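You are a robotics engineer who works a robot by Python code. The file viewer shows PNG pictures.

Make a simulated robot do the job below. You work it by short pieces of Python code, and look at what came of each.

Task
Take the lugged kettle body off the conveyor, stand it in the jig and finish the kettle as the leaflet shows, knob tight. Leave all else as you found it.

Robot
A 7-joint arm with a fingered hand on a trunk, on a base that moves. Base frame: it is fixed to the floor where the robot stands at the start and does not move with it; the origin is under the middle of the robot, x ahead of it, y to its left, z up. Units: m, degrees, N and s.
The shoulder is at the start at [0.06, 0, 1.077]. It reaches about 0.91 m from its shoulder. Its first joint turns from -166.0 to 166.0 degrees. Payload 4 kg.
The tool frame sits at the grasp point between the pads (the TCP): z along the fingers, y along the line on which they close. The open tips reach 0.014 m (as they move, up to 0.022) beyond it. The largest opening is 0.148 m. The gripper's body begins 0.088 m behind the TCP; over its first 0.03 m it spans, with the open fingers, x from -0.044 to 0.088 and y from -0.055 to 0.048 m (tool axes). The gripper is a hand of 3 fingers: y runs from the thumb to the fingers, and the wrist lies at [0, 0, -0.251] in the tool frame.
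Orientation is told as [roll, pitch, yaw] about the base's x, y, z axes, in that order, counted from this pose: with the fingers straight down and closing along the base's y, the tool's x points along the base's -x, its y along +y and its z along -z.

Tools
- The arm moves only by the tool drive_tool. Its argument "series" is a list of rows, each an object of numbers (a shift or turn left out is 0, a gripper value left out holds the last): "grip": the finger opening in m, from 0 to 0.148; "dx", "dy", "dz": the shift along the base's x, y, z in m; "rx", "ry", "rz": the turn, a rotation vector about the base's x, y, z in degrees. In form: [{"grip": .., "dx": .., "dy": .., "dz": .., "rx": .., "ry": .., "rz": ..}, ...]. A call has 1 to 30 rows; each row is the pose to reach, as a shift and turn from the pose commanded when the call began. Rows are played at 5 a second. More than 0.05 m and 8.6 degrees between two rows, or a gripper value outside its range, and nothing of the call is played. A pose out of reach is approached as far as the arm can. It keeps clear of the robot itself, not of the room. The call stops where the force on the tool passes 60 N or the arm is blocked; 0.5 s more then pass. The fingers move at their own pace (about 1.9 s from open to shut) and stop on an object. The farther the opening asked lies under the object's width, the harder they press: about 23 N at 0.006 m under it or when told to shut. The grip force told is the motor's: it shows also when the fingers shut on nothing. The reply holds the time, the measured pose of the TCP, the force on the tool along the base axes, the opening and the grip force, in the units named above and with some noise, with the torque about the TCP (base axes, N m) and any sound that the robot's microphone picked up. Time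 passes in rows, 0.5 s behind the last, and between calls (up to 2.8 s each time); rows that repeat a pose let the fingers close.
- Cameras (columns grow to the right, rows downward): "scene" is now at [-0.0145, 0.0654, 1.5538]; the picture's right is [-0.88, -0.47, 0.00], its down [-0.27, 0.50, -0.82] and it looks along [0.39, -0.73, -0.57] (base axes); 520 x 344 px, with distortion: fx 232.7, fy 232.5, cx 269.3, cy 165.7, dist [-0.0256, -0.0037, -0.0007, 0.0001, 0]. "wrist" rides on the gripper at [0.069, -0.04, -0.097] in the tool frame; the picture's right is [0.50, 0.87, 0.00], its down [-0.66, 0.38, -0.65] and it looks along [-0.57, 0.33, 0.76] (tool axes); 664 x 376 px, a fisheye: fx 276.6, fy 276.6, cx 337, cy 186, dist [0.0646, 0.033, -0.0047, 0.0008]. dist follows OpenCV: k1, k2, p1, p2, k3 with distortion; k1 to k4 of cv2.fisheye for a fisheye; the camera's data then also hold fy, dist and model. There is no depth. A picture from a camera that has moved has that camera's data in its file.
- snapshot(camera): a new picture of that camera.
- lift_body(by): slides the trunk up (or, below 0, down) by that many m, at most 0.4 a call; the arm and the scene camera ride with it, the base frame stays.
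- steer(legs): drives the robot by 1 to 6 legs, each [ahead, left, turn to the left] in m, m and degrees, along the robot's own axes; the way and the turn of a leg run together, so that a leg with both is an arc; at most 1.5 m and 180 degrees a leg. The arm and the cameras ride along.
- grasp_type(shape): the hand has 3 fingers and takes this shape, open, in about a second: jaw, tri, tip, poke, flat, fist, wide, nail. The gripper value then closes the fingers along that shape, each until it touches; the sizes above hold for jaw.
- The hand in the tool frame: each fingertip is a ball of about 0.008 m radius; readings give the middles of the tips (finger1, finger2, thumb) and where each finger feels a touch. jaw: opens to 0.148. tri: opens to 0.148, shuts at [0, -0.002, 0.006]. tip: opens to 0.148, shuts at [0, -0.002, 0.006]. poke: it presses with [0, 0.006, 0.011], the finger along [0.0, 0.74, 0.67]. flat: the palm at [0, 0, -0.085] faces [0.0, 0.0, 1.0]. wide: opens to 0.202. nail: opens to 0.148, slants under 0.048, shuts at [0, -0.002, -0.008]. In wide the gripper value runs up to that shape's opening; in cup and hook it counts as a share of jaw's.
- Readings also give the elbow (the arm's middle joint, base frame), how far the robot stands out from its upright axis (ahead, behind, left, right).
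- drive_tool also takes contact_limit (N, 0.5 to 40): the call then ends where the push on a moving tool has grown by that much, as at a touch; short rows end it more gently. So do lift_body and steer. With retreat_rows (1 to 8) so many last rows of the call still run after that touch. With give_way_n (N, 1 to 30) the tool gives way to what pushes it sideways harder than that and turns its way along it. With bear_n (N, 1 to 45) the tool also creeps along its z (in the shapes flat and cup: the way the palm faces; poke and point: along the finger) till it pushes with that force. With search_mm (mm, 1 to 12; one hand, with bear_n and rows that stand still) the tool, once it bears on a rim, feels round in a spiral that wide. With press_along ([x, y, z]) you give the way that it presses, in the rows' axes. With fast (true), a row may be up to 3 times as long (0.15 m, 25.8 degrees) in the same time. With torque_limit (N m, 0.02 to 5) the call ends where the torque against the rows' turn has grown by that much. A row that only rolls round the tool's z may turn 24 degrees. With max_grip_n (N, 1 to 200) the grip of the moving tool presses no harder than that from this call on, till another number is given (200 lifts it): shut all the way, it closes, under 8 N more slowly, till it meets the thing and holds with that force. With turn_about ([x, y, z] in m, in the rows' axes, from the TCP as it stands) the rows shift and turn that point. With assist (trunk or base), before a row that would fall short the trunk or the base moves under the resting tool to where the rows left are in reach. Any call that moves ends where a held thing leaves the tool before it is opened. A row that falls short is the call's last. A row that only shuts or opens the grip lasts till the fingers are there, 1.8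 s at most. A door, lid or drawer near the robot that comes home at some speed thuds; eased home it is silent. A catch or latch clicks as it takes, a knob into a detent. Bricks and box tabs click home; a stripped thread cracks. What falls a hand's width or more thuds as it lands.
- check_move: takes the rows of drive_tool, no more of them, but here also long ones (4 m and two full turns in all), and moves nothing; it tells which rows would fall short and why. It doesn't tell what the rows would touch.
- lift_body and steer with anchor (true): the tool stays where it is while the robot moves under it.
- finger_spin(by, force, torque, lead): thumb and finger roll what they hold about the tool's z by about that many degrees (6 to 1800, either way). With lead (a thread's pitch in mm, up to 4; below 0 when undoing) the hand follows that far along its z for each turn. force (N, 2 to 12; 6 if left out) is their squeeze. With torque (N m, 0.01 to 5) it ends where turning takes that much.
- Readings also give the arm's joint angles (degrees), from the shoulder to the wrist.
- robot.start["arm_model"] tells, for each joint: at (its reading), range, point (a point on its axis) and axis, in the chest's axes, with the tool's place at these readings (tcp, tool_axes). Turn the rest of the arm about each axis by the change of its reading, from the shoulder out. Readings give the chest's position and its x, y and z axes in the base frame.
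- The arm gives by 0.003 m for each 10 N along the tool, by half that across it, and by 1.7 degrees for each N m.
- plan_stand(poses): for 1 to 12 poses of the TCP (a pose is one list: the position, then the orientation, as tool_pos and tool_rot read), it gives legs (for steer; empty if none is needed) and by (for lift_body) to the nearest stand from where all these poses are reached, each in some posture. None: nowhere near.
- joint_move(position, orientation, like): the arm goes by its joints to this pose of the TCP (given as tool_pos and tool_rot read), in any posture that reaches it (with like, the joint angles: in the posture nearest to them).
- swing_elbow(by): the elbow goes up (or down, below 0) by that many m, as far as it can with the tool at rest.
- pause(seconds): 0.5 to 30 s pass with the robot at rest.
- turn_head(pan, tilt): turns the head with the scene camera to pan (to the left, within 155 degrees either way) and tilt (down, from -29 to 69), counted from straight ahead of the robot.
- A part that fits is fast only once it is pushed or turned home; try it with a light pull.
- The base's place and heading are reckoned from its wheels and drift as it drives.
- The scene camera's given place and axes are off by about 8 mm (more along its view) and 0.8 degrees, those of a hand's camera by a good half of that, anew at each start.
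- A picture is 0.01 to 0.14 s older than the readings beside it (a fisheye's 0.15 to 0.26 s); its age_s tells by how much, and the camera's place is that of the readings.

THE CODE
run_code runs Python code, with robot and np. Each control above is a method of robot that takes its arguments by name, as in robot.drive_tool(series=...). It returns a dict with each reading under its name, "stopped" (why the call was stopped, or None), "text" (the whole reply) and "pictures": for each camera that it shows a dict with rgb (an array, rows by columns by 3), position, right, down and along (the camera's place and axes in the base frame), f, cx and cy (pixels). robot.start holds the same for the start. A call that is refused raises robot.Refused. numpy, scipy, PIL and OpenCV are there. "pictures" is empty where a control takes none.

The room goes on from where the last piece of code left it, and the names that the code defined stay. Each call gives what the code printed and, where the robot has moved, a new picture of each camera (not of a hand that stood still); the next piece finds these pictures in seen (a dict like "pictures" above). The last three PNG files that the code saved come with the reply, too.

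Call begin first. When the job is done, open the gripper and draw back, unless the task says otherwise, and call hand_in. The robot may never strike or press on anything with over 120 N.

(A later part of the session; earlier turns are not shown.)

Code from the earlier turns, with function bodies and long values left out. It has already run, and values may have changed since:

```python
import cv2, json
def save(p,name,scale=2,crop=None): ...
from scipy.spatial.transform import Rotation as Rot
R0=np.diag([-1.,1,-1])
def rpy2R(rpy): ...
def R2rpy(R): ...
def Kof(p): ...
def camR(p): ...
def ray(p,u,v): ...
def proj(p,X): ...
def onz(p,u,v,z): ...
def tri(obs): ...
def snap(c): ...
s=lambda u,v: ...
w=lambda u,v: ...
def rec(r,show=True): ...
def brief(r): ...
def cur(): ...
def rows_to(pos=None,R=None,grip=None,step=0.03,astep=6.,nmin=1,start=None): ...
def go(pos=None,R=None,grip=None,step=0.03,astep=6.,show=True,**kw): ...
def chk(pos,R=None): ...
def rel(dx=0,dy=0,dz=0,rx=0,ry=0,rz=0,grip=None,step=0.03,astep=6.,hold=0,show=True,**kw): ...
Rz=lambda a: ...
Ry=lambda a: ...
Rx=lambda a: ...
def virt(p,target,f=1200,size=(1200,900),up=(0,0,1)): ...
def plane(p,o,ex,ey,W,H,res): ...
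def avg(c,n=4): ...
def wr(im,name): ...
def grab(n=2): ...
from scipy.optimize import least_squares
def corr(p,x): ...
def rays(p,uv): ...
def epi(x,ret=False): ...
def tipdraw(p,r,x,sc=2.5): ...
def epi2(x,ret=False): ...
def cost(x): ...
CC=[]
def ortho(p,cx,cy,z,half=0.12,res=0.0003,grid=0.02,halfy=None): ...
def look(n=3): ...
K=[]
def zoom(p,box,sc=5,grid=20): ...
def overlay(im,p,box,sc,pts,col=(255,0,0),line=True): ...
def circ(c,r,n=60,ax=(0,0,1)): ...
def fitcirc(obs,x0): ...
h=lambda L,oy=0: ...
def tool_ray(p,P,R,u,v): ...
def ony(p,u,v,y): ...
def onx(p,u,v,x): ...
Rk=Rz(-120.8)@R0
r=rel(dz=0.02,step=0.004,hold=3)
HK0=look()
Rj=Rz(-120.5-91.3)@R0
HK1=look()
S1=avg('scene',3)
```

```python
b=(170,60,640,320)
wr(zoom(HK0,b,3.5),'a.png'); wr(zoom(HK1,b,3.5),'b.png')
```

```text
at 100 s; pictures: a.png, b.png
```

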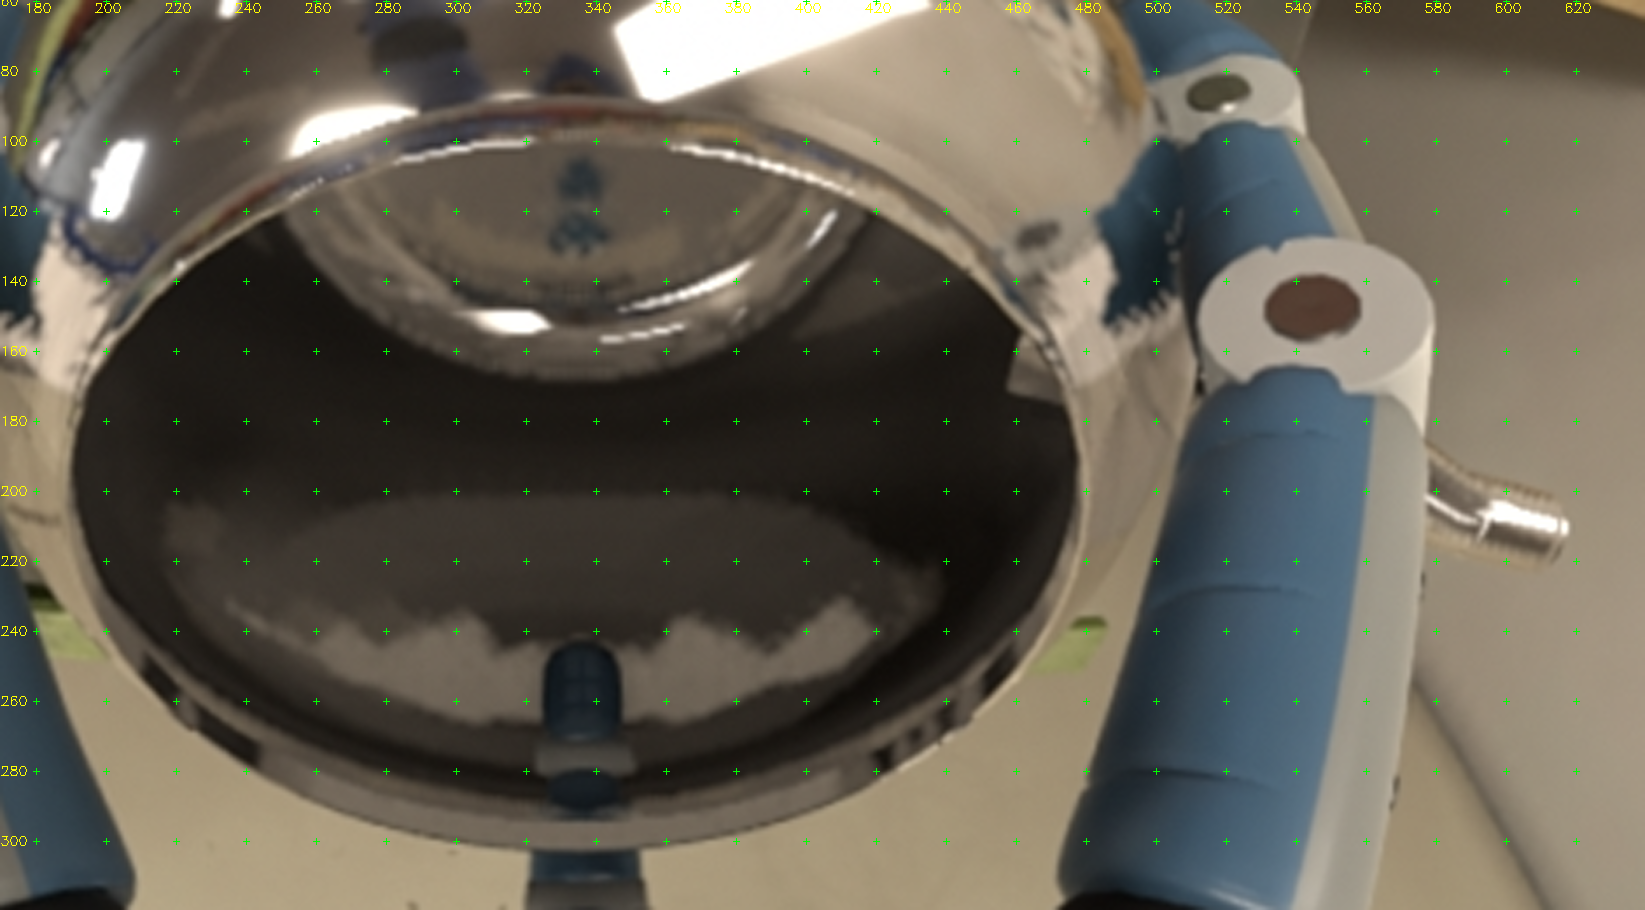

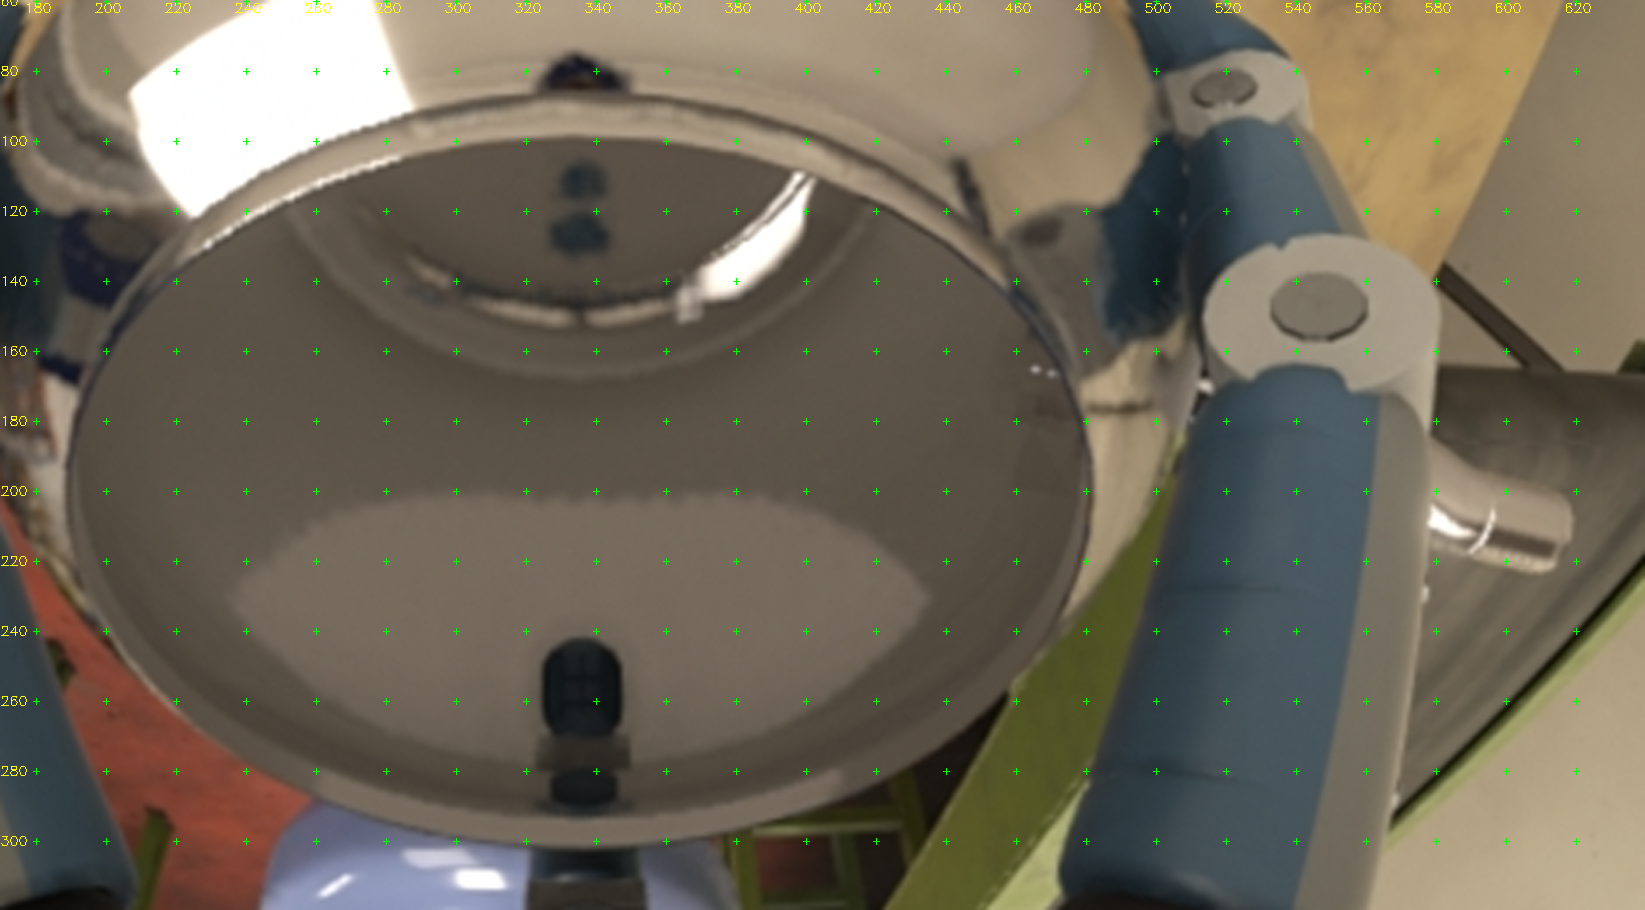

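```python
def fitcirc_r(p,pts,r,x0):
    def res(x):
        o=[]
        for u,v in pts:
            X=onz(p,u,v,x[2]); o.append(np.hypot(X[0]-x[0],X[1]-x[1])-r)
        return np.array(o)
    f=least_squares(res,x0); return f.x.round(4),f.fun.round(4)
c,rs=fitcirc_r(HK1,[(188.5,195),(482,195),(335,302),(335,97),(240,279),(420,286),(460,257),(200,243)],0.0495,[0.644,-0.044,1.13])
print(c,rs,HK1['tool'][0]); 
sp=onz(HK1,617,214,c[2]-0.0045); print(sp,np.degrees(np.arctan2(*(sp-c)[[1,0]])))
def campos(p):
    # TCP as implied by the (corrected) camera
    Rc=camR(p); return p['position']-Rc@CT
Rt=K[1]['tool'][1]
CT=np.mean([camR(q).T@(q['position']-q['tool'][0]) for q in CC[:16]+K],0); print(CT,campos(HK1))
```

```text
[ 0.6453 -0.0419  1.1372] [-0.0001 -0.0005 -0.0017 -0.0004  0.0003  0.001   0.0007  0.0008] [ 0.6444 -0.0412  1.0932]
[ 0.64291543 -0.17090233  1.1327    ] -91.05897540387248
[ 0.00039675  0.01106661 -0.12487265] [ 0.64538937 -0.0420333   1.09323489]
at 100 s; pictures: none, as the robot has not moved
```

```python
rel(dx=-0.0008,dy=-0.0018,dz=-0.08,rz=-1.0,step=0.012)
p=look(); print(campos(p))
r=rel(dz=-0.055,step=0.005,contact_limit=4)
print(r['stopped'])
S1=avg('scene',3)
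wr(zoom(S1,(200,100,340,230),7),'a.png')
```

```text
tool_pos: [0.6442, -0.044, 1.0114] | tool_rot: [0.1, 0.0, 147.4] | force: [-1.2, -0.9, -4.1] | moment: [0.02, -0.02, 0.02] | finger_gap: 0.1424 | grasp_force: 22.7 | touch: [[0.0626, 0.0361, -0.0015], [-0.0628, 0.035, -0.0005], [0.0005, -0.0756, -0.0028]] | joint angles: [11.0, 47.5, 12.3, 65.1, -9.8, 68.3, 123.7] | joints allow a turn about the tool's z of: [60.0, -320.0]
[ 0.64517062 -0.04476794  1.01148276]
tool_pos: [0.6443, -0.0431, 0.9569] | tool_rot: [0.1, 0.0, 147.4] | force: [-0.3, 0.2, -3.8] | moment: [0.02, 0.02, 0.0] | finger_gap: 0.1424 | grasp_force: 23.1 | touch: [[0.0643, 0.0352, -0.0024], [-0.0631, 0.0348, -0.001], [-0.0001, -0.0753, -0.0026]] | joint angles: [10.3, 51.3, 11.1, 67.9, -9.9, 61.6, 124.0] | joints allow a turn about the tool's z of: [80.0, -320.0]
None
at 105 s; pictures: scene, wrist, a.png
```

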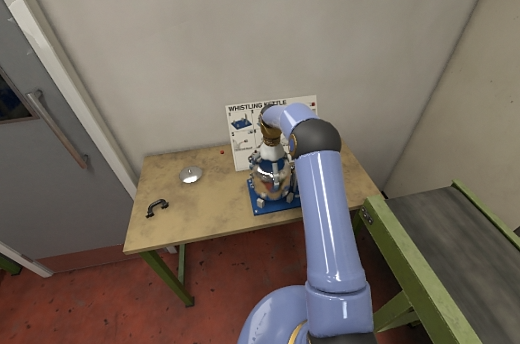

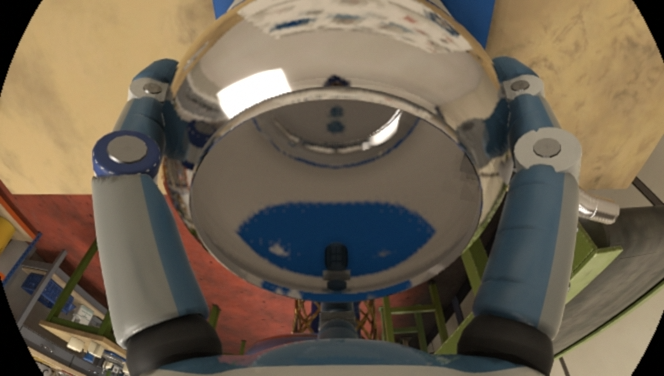

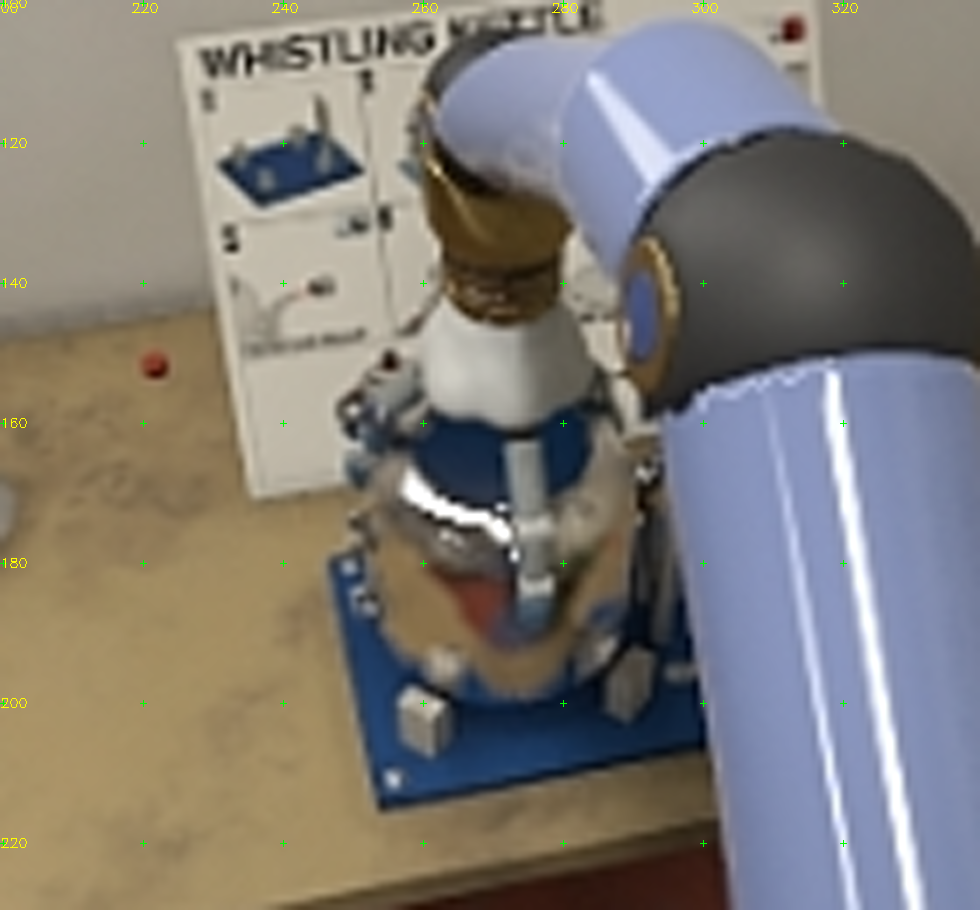

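```python
r=rel(dz=-0.04,step=0.002,contact_limit=4)
print(r['stopped'])
rec(robot.pause(seconds=1))
```

```text
tool_pos: [0.6428, -0.0442, 0.9384] | tool_rot: [0.1, -0.1, 147.5] | force: [-0.7, 0.6, -3.6] | moment: [0.07, 0.07, 0.04] | finger_gap: 0.1414 | grasp_force: 22.8 | touch: [[0.0642, 0.0361, -0.0026], [-0.0645, 0.036, -0.0006], [0.0001, -0.0748, -0.002]] | joint angles: [10.2, 52.6, 10.7, 68.5, -9.8, 59.8, 123.9] | joints allow a turn about the tool's z of: [80.0, -320.0] | stopped in row 11: the force on the tool changed by as much as was asked; the commanded pose now lies on the row's line, as far along as the tool got
stopped in row 11: the force on the tool changed by as much as was asked; the commanded pose now lies on the row's line, as far along as the tool got
tool_pos: [0.6424, -0.0446, 0.9384] | tool_rot: [0.1, -0.1, 147.5] | force: [-1.5, 2.0, -1.5] | mean force: [-0.77, 1.22, -3.03] | moment: [0.1, 0.15, -0.01] | finger_gap: 0.1414 | grasp_force: 22.8 | touch: [[0.065, 0.0363, -0.0026], [-0.0628, 0.0352, -0.0009], [-0.0005, -0.0749, -0.0032]] | joint angles: [10.3, 52.6, 10.7, 68.6, -9.8, 59.8, 123.8]
at 108 s; pictures: scene, wrist
```

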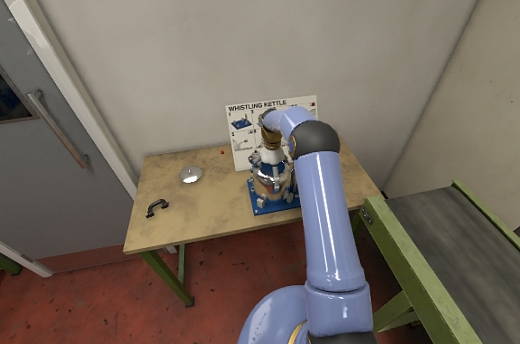

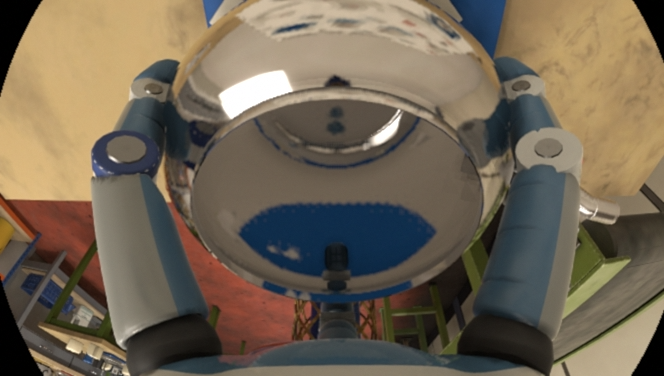

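```python
rel(dx=-0.0005,dy=0.001,hold=2)
r=rel(dz=-0.016,step=0.001,contact_limit=5)
rec(robot.pause(seconds=1))
```

```text
tool_pos: [0.6426, -0.0433, 0.9394] | tool_rot: [0.1, 0.0, 147.5] | force: [-0.7, -0.4, -2.5] | mean force: [0.36, 0.03, -1.64] | moment: [0.09, 0.08, 0.02] | finger_gap: 0.1414 | grasp_force: 23.2 | touch: [[0.0646, 0.0359, -0.001], [-0.0633, 0.0362, -0.0008], [-0.0004, -0.0751, -0.0027]] | joint angles: [10.1, 52.4, 10.7, 68.9, -9.8, 59.6, 124.0] | joints allow a turn about the tool's z of: [80.0, -320.0]
tool_pos: [0.643, -0.0431, 0.9393] | tool_rot: [0.1, -0.1, 147.5] | force: [-1.4, -1.2, -1.7] | moment: [0.11, 0.11, 0.03] | finger_gap: 0.1417 | grasp_force: 22.7 | touch: [[0.0656, 0.0368, -0.0018], [-0.0623, 0.0363, -0.0007], [-0.0005, -0.0741, -0.0021]] | joint angles: [10.1, 52.6, 10.6, 68.5, -9.7, 59.8, 123.9] | joints allow a turn about the tool's z of: [80.0, -320.0] | stopped in row 5: the force on the tool changed by as much as was asked; the commanded pose now lies on the row's line, as far along as the tool got
tool_pos: [0.6434, -0.0411, 0.9406] | tool_rot: [0.2, 0.0, 147.5] | force: [-1.3, -0.9, -1.5] | mean force: [-1.06, -1.13, -1.49] | moment: [0.01, 0.08, -0.01] | finger_gap: 0.1416 | grasp_force: 22.9 | touch: [[0.0655, 0.0372, -0.0028], [-0.0629, 0.036, -0.001], [-0.0008, -0.0729, -0.0025]] | joint angles: [9.9, 52.6, 10.5, 68.5, -9.8, 59.8, 124.1]
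at 112 s; pictures: scene, wrist
```

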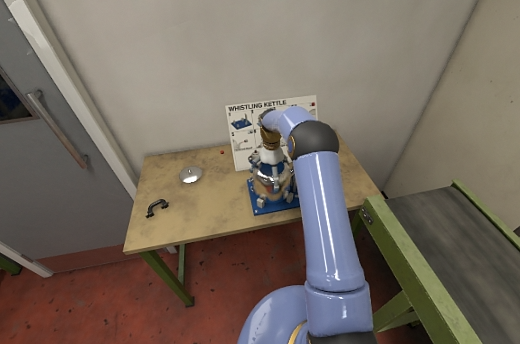

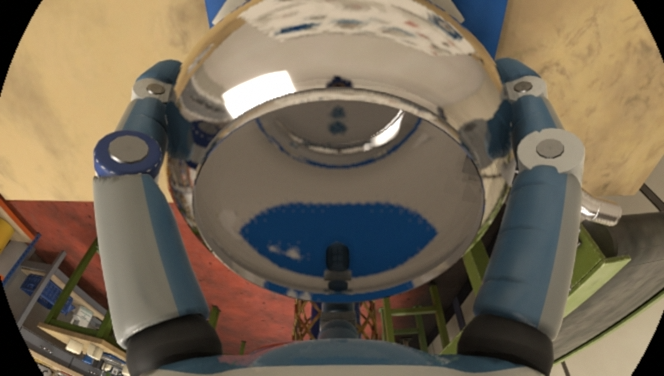

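```python
rel(dz=-0.001,hold=2)
rel(grip=0.15,hold=2); rel(grip=0.18,hold=2)
rel(dz=0.14,step=0.015,grip=0.19)
J1=look()
go([0.62,0.03,1.09],Rz(-120)@R0,grip=0.2)
J2=look()
wr(np.vstack([cv2.resize(k['rgb'],None,fx=2,fy=2,interpolation=cv2.INTER_CUBIC) for k in (J1,J2)]),'a.png')
```

```text
tool_pos: [0.6434, -0.0414, 0.9404] | tool_rot: [0.1, -0.1, 147.5] | force: [-0.1, -2.0, 0.9] | mean force: [-0.52, -1.25, -0.06] | moment: [0.1, 0.13, -0.02] | finger_gap: 0.1417 | grasp_force: 23.1 | touch: [[0.0643, 0.0365, -0.0027], [-0.0622, 0.0358, -0.0009], [-0.0003, -0.0747, -0.002]] | joint angles: [10.1, 52.6, 10.6, 68.5, -9.7, 59.8, 123.9] | joints allow a turn about the tool's z of: [80.0, -320.0]
tool_pos: [0.6437, -0.0423, 0.9396] | tool_rot: [0.1, -0.1, 147.5] | force: [1.6, -1.1, 2.6] | mean force: [0.39, -0.75, 0.65] | moment: [0.0, -0.01, 0.03] | finger_gap: 0.1486 | grasp_force: 0.0 | touch: [[0.0601, 0.0335, -0.0246], [-0.0581, 0.0328, -0.0249], [0.0003, -0.0678, -0.025]] | joint angles: [10.0, 52.6, 10.6, 68.4, -9.7, 59.9, 123.9] | joints allow a turn about the tool's z of: [80.0, -320.0]
tool_pos: [0.6427, -0.0425, 0.9382] | tool_rot: [0.1, -0.1, 147.5] | force: [0.0, 0.1, -0.2] | mean force: [0.11, -0.11, 0.15] | moment: [0.03, 0.01, 0.0] | finger_gap: 0.1798 | grasp_force: 0.0 | joint angles: [10.0, 52.7, 10.6, 68.5, -9.7, 59.8, 123.9] | joints allow a turn about the tool's z of: [80.0, -320.0]
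tool_pos: [0.6431, -0.0422, 1.0789] | tool_rot: [-0.1, 0.1, 147.3] | force: [0.0, -1.3, -0.2] | moment: [-0.01, -0.02, -0.01] | finger_gap: 0.1891 | grasp_force: 0.2 | joint angles: [9.2, 44.5, 10.0, 58.1, -7.1, 77.9, 122.0] | joints allow a turn about the tool's z of: [60.0, -320.0]
tool_pos: [0.6194, 0.029, 1.0889] | tool_rot: [0.2, 0.2, -119.9] | force: [0.5, 0.3, 0.3] | moment: [0.01, -0.01, -0.02] | finger_gap: 0.1998 | grasp_force: 0.1 | joint angles: [13.2, 41.0, 29.2, 66.7, -19.1, 76.6, 44.0] | joints allow a turn about the tool's z of: [140.0, -230.0]
at 124 s; pictures: scene, wrist, a.png
```

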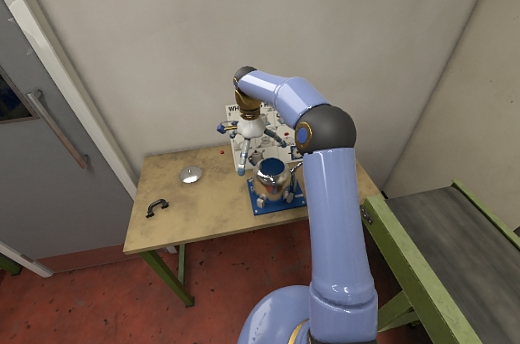

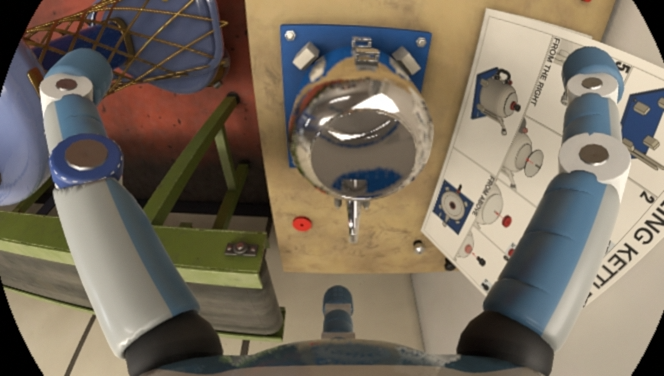

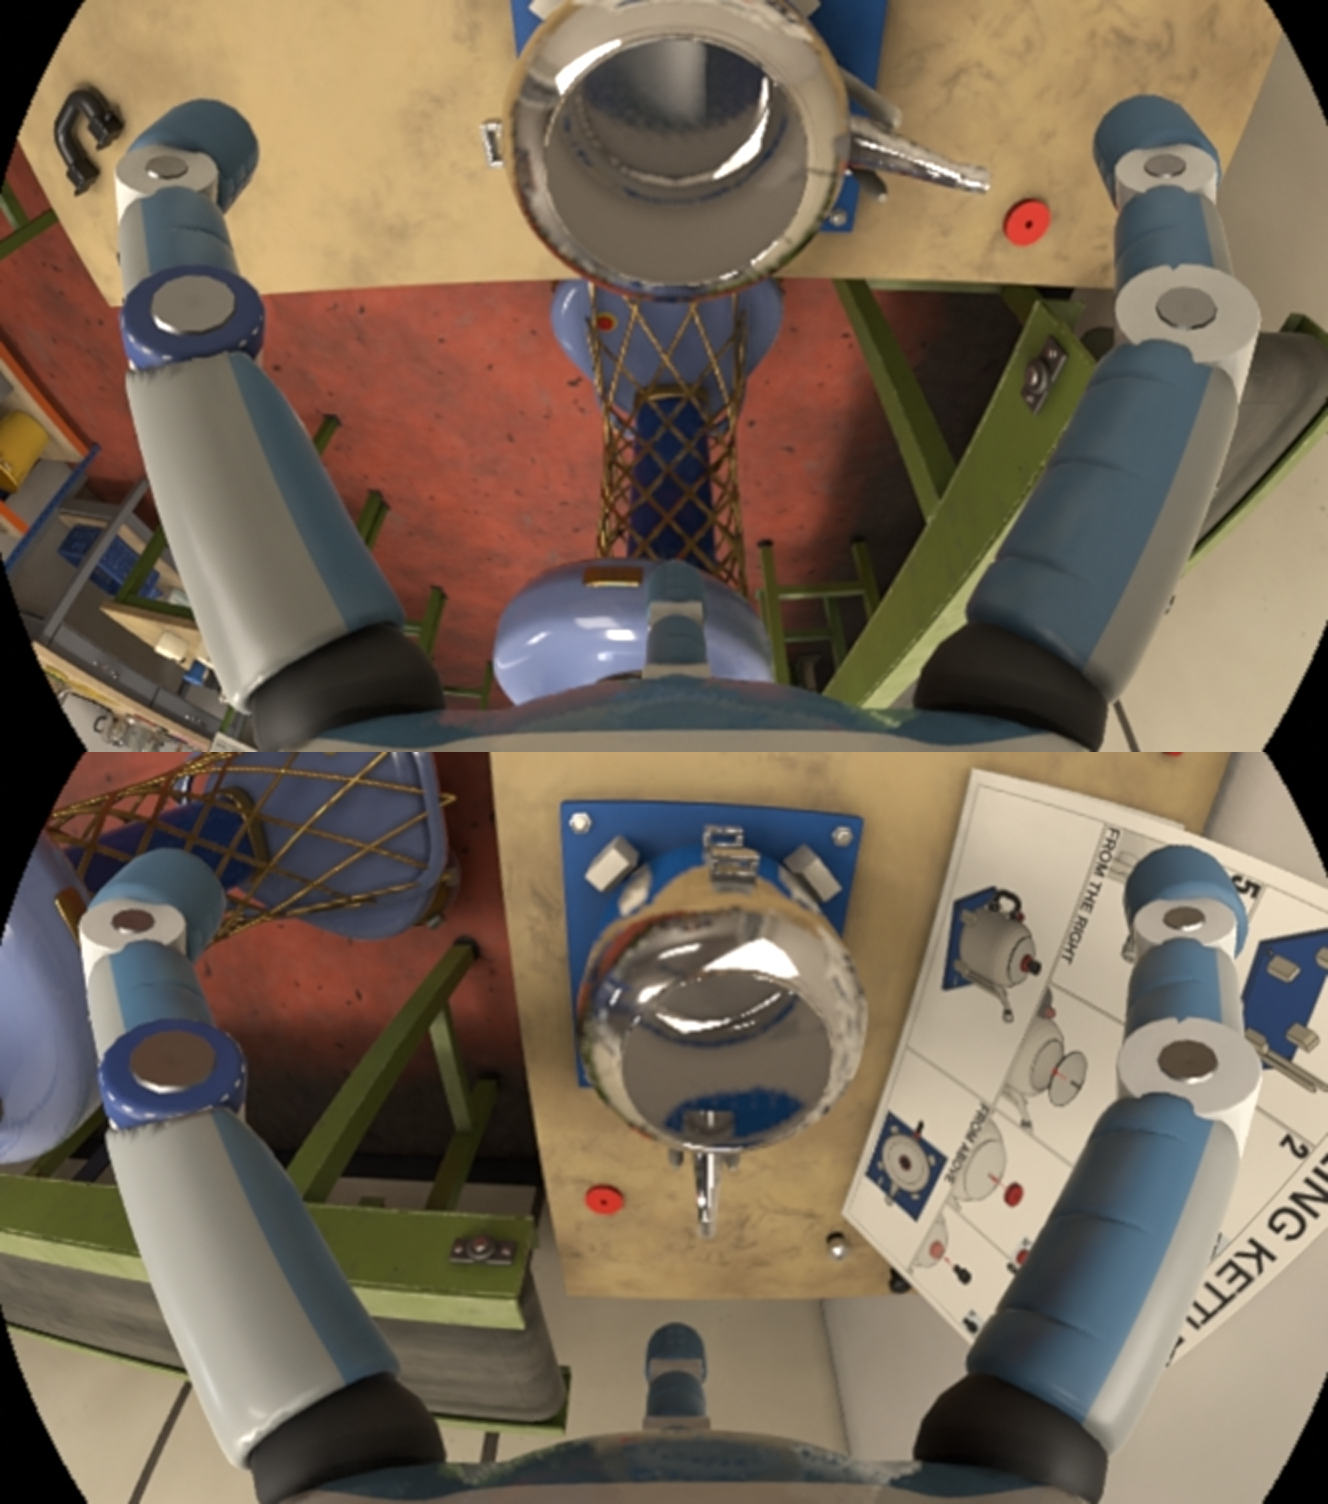

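```python
go([0.48,0.10,1.10],Rz(-60)@R0,show=False)
r=rec(robot.steer(legs=[[0.15,0.12,0]])); print(r['text'])
rec(robot.lift_body(by=-0.05),False)
rec(robot.turn_head(pan=10,tilt=50),False)
go([0.64,0.40,0.95],Rz(-30)@R0)
H=[look()]
wr(zoom(H[0],(200,0,480,220),5),'a.png')
```

```text
tool_pos: [0.6285, 0.2189, 1.1003] | tool_rot: [-0.1, -0.1, -60.1] | force: [-0.6, 0.0, 0.1] | moment: [-0.01, -0.01, -0.01] | finger_gap: 0.1998 | grasp_force: 0.1 | joint angles: [26.9, 21.9, 50.6, 100.6, -18.4, 66.2, -0.7]
time: 128.6
tool_pos: [0.6285, 0.2189, 1.1003]
tool_rot: [-0.1, -0.1, -60.1]
force: [-0.6, 0.0, 0.1]
moment: [-0.01, -0.01, -0.01]
finger_gap: 0.1998
grasp_force: 0.1
shape: wide
fingertips: [[0.0937, 0.0538, -0.0113], [-0.0919, 0.0531, -0.0104], [-0.0003, -0.108, -0.0134]]
joint angles: [26.9, 21.9, 50.6, 100.6, -18.4, 66.2, -0.7]
elbow: [0.3511, 0.0755, 1.45]
trunk travel left (down, up): [-0.582, 0.008]
robot x, y, heading: [0.1482, 0.1191, 0.0]
stands out: [0.586, 0.334, 0.326, 0.326]
chest position: [0.1481, 0.1192, 1.1462]
chest axes: [[1.0, 0.0005, -0.0005], [-0.0005, 1.0, -0.0005], [0.0005, 0.0005, 1.0]]
head pan, tilt: [-15.0, 45.0]
tool_pos: [0.6401, 0.3993, 0.948] | tool_rot: [-0.1, 0.3, -29.9] | force: [-0.6, 0.2, 0.2] | moment: [0.0, 0.04, 0.02] | finger_gap: 0.1998 | grasp_force: 0.1 | joint angles: [-1.6, 45.3, 48.6, 87.7, -36.1, 63.9, -2.0] | joints allow a turn about the tool's z of: [240.0, -190.0]
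at 134 s; pictures: scene, wrist, a.png
```

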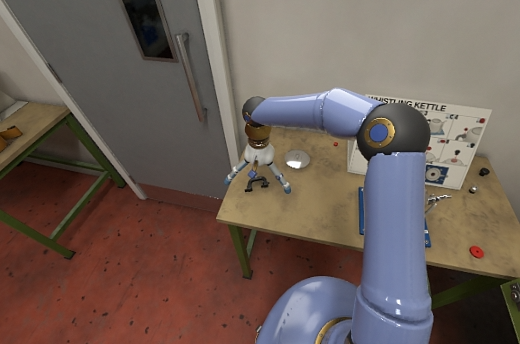

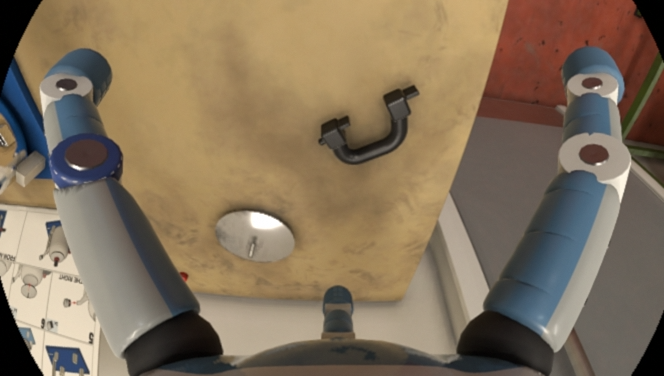

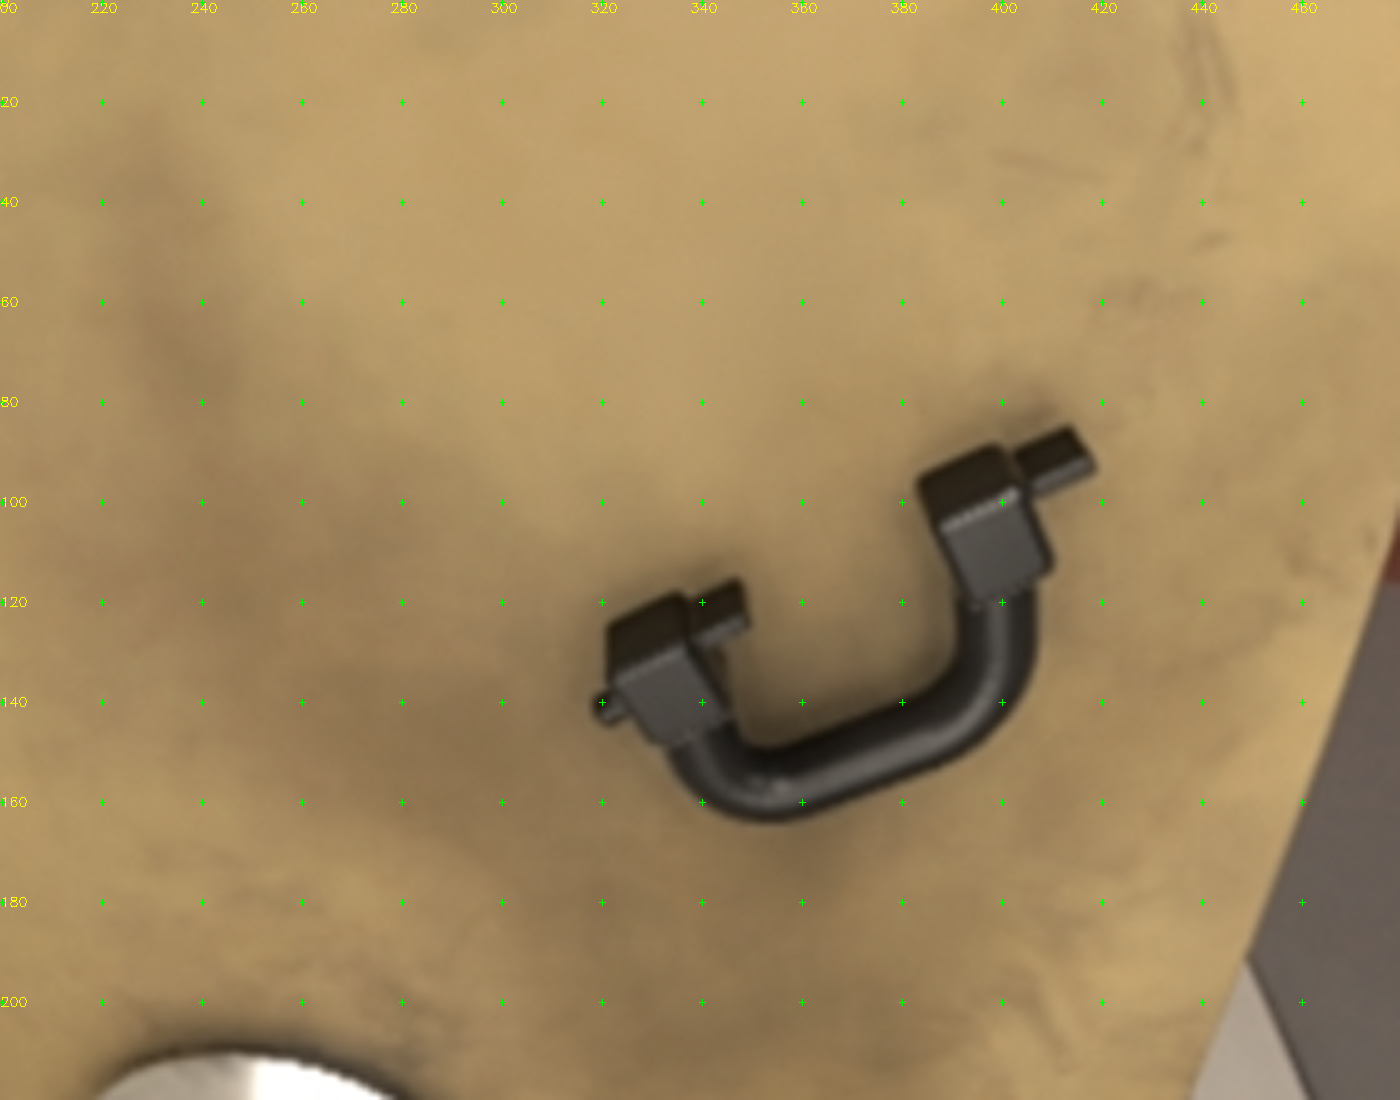

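```python
def camlook(target,dist,yaw,tilt,lead=15):
    """tool pose so that the camera sees target at dist; camera at azimuth of tool yaw; tilt: tool lean (positive = camera looks more straight down)"""
    R=Rz(yaw+30)@Ry(tilt)@Rz(-30)@R0
    Rc=R@RCT
    d=Rc@np.array([0,-np.sin(np.radians(lead)),np.cos(np.radians(lead))])
    cam=np.array(target)-d*dist
    return cam-Rc@CT,R
RCT=Rot.from_matrix([q['tool'][1].T@camR(q) for q in CC[:16]+K]).mean().as_matrix()
hc=onz(H[0],365,125,0.83); print(hc)
for yaw,tilt,dist in((-30,22,0.20),(-120,5,0.20),(50,5,0.20)):
    P,R=camlook(hc,dist,yaw,tilt); print(P.round(3))
    go(P+[0,0,0.02],R,show=False); go(P,R); H.append(look())
wr(np.vstack([np.hstack([ortho(H[k],hc[0],hc[1],0.83,0.07,res=0.00018,grid=0.01) for k in ks]) for ks in((0,1),(2,3))]),'a.png')
```

```text
[0.68233197 0.4240351  0.83      ]
[0.699 0.424 0.908]
tool_pos: [0.698, 0.4249, 0.9075] | tool_rot: [-11.5, 18.8, -31.9] | force: [0.0, 0.2, -0.8] | moment: [-0.02, -0.03, -0.01] | finger_gap: 0.1998 | grasp_force: 0.1 | joint angles: [-19.7, 78.1, 44.7, 23.0, -30.8, 103.1, -23.3] | joints allow a turn about the tool's z of: [200.0, -150.0]
[0.682 0.431 0.909]
tool_pos: [0.6805, 0.4329, 0.9089] | tool_rot: [-2.5, 3.8, -120.4] | force: [0.0, 1.1, -0.6] | moment: [-0.02, -0.01, 0.01] | finger_gap: 0.1998 | grasp_force: 0.0 | joint angles: [-14.3, 49.1, 29.2, 77.3, -21.4, 56.8, 76.0] | joints allow a turn about the tool's z of: [140.0, -270.0]
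[0.682 0.417 0.909]
tool_pos: [0.6805, 0.4179, 0.9084] | tool_rot: [-2.5, 4.4, 49.9] | force: [-0.1, 0.1, -1.5] | moment: [0.0, 0.02, -0.02] | finger_gap: 0.1998 | grasp_force: 0.0 | joint angles: [-5.0, 62.3, 57.2, 71.4, -53.0, 77.1, -77.7] | joints allow a turn about the tool's z of: [300.0, -100.0]
at 149 s; pictures: scene, wrist, a.png
```

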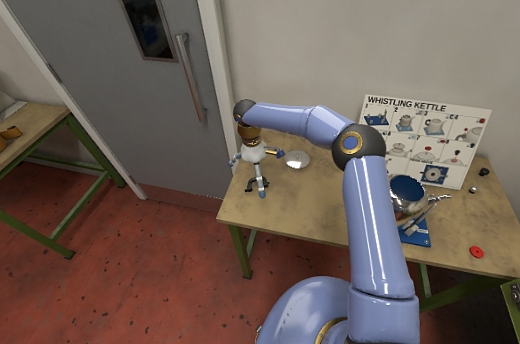

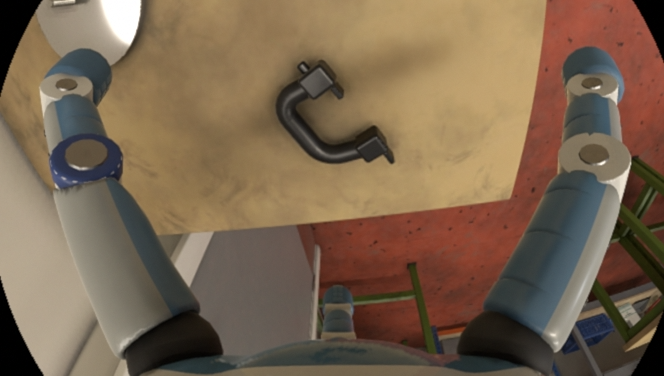

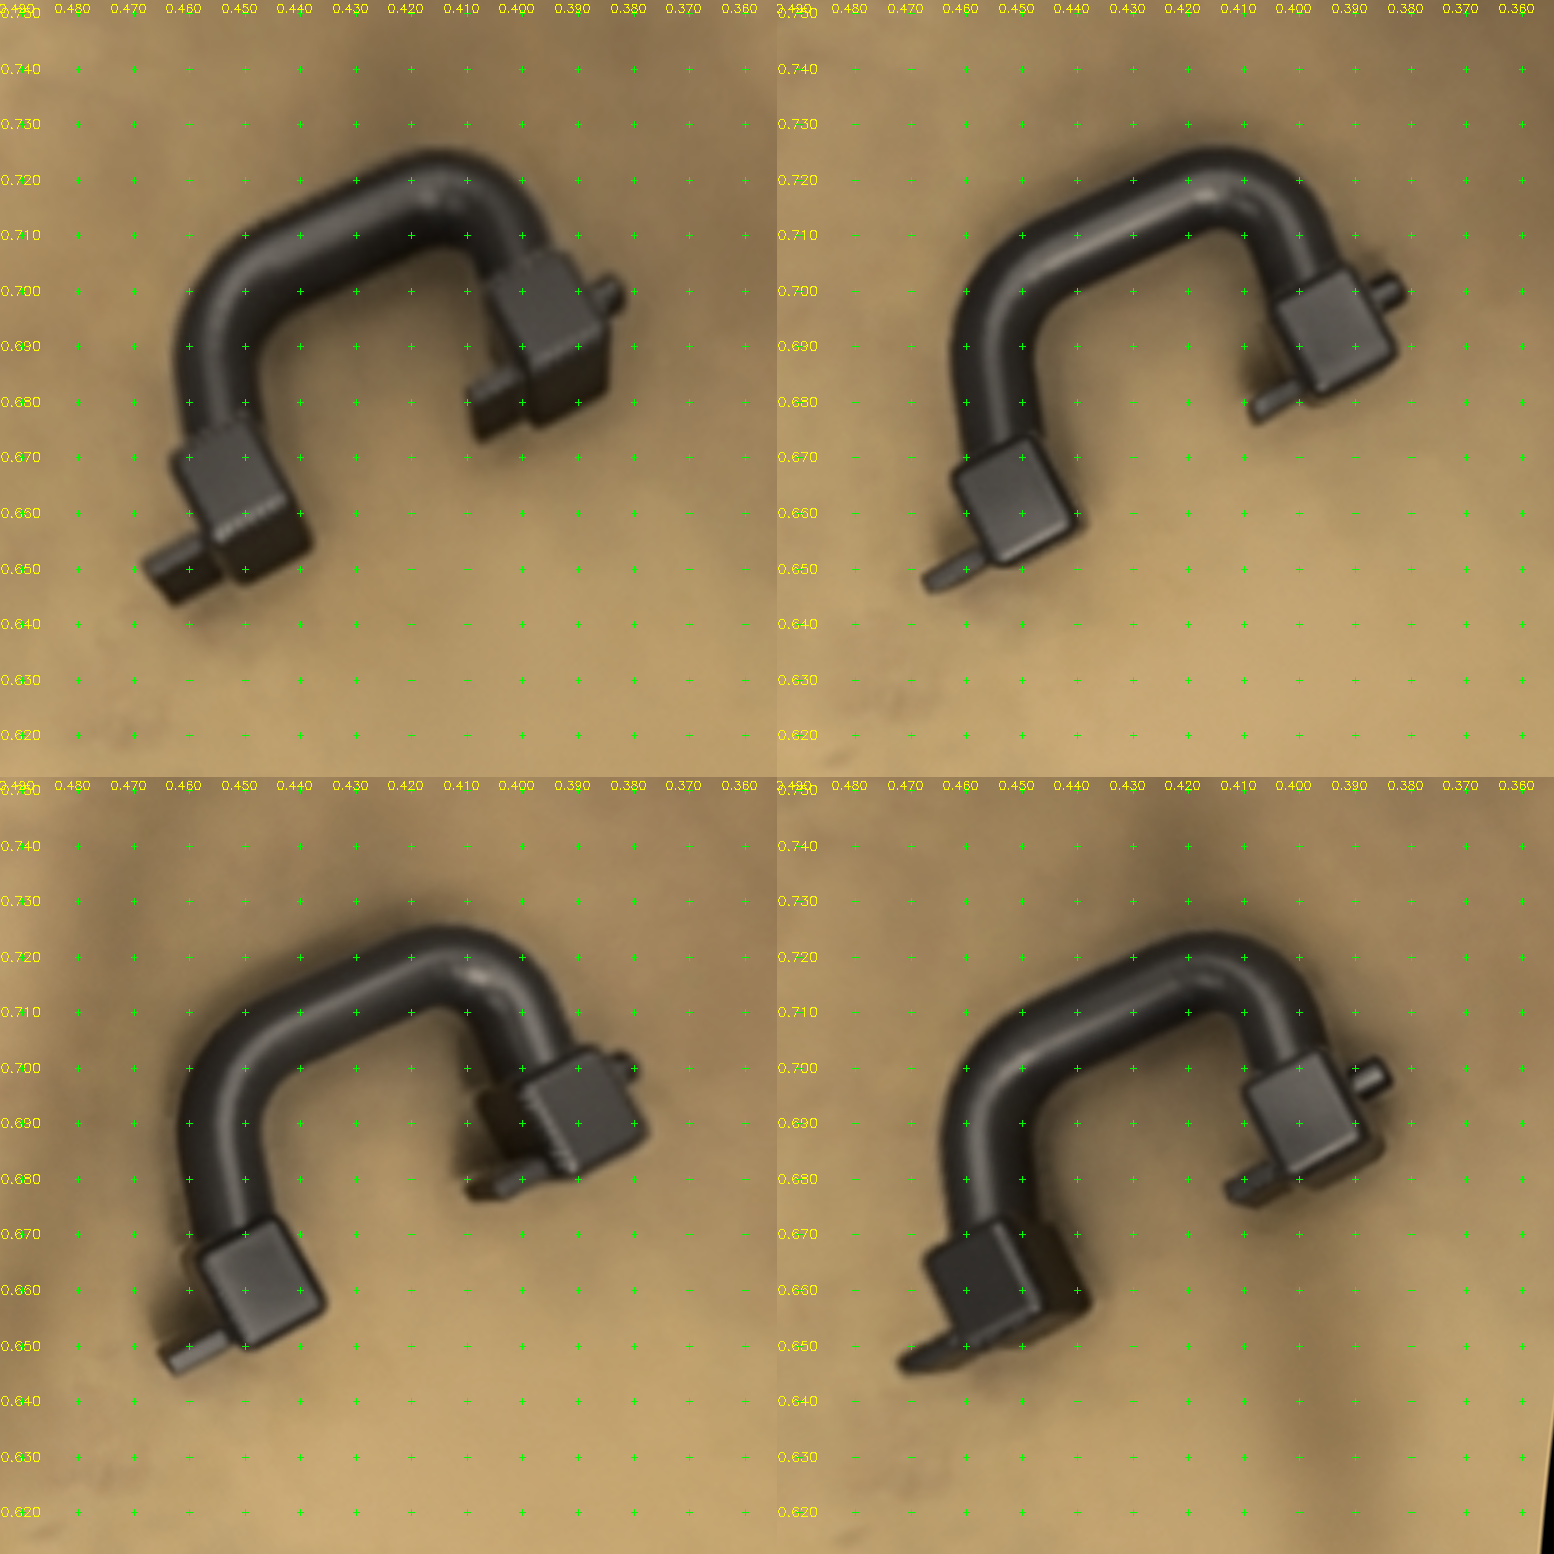

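```python
go([0.66,0.40,0.95],Rz(-62)@R0,show=False)
ims=[]
for sh in('jaw','tip','nail'):
    rec(robot.grasp_type(shape=sh),False)
    for g in(0.06,0.04,0.028,0.014,0.004):
        r=rel(grip=g,hold=3,show=False); print(sh,g,r['finger_gap'],r['fingertips'])
        if g==0.014: ims.append(snap('wrist')['rgb'])
wr(np.vstack(ims),'a.png')
S1=avg('scene',3); wr(zoom(S1,(200,100,320,220),8),'b.png')
```

```text
jaw 0.06 0.0609 [[0.032, 0.0195, 0.0052], [-0.0337, 0.0173, 0.0059], [0.0, -0.0379, 0.0063]]
jaw 0.04 0.0399 [[0.0232, 0.0137, 0.0054], [-0.024, 0.0145, 0.0058], [-0.0003, -0.0278, 0.0061]]
jaw 0.028 0.0277 [[0.0185, 0.0111, 0.0057], [-0.0191, 0.0094, 0.0054], [-0.0002, -0.0225, 0.006]]
jaw 0.014 0.013 [[0.013, 0.0068, 0.0051], [-0.0115, 0.0074, 0.006], [-0.0006, -0.0158, 0.0061]]
jaw 0.004 0.0041 [[0.0081, 0.0049, 0.0059], [-0.0083, 0.0049, 0.0053], [0.0001, -0.0091, 0.0066]]
tip 0.06 0.0591 [[0.0333, 0.0186, 0.0051], [-0.0331, 0.0191, 0.006], [-0.0003, -0.0386, 0.0056]]
tip 0.04 0.0382 [[0.0242, 0.014, 0.006], [-0.0231, 0.0139, 0.0059], [0.0005, -0.0267, 0.0056]]
tip 0.028 0.0283 [[0.0184, 0.0118, 0.0051], [-0.0183, 0.011, 0.0061], [-0.0004, -0.0216, 0.0059]]
tip 0.014 0.0136 [[0.0136, 0.0067, 0.0061], [-0.0136, 0.0075, 0.0054], [-0.0001, -0.0154, 0.0057]]
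tip 0.004 0.0048 [[0.007, 0.0037, 0.0047], [-0.0074, 0.0026, 0.0046], [0.0, -0.0086, 0.0049]]
nail 0.06 0.0602 [[0.0327, 0.0191, -0.0012], [-0.0321, 0.0192, 0.0001], [0.0, -0.0379, -0.0004]]
nail 0.04 0.039 [[0.0243, 0.0131, -0.008], [-0.0237, 0.0144, -0.0078], [-0.0006, -0.0286, -0.0084]]
nail 0.028 0.0274 [[0.0189, 0.0107, -0.0079], [-0.0193, 0.0108, -0.0079], [-0.0002, -0.0224, -0.0081]]
nail 0.014 0.0142 [[0.0128, 0.0079, -0.0083], [-0.0128, 0.0083, -0.0076], [0.0005, -0.0155, -0.0086]]
nail 0.004 0.0049 [[0.0083, 0.0052, -0.0084], [-0.0088, 0.0053, -0.0085], [-0.0009, -0.0107, -0.0074]]
at 183 s; pictures: scene, wrist, a.png, b.png
```

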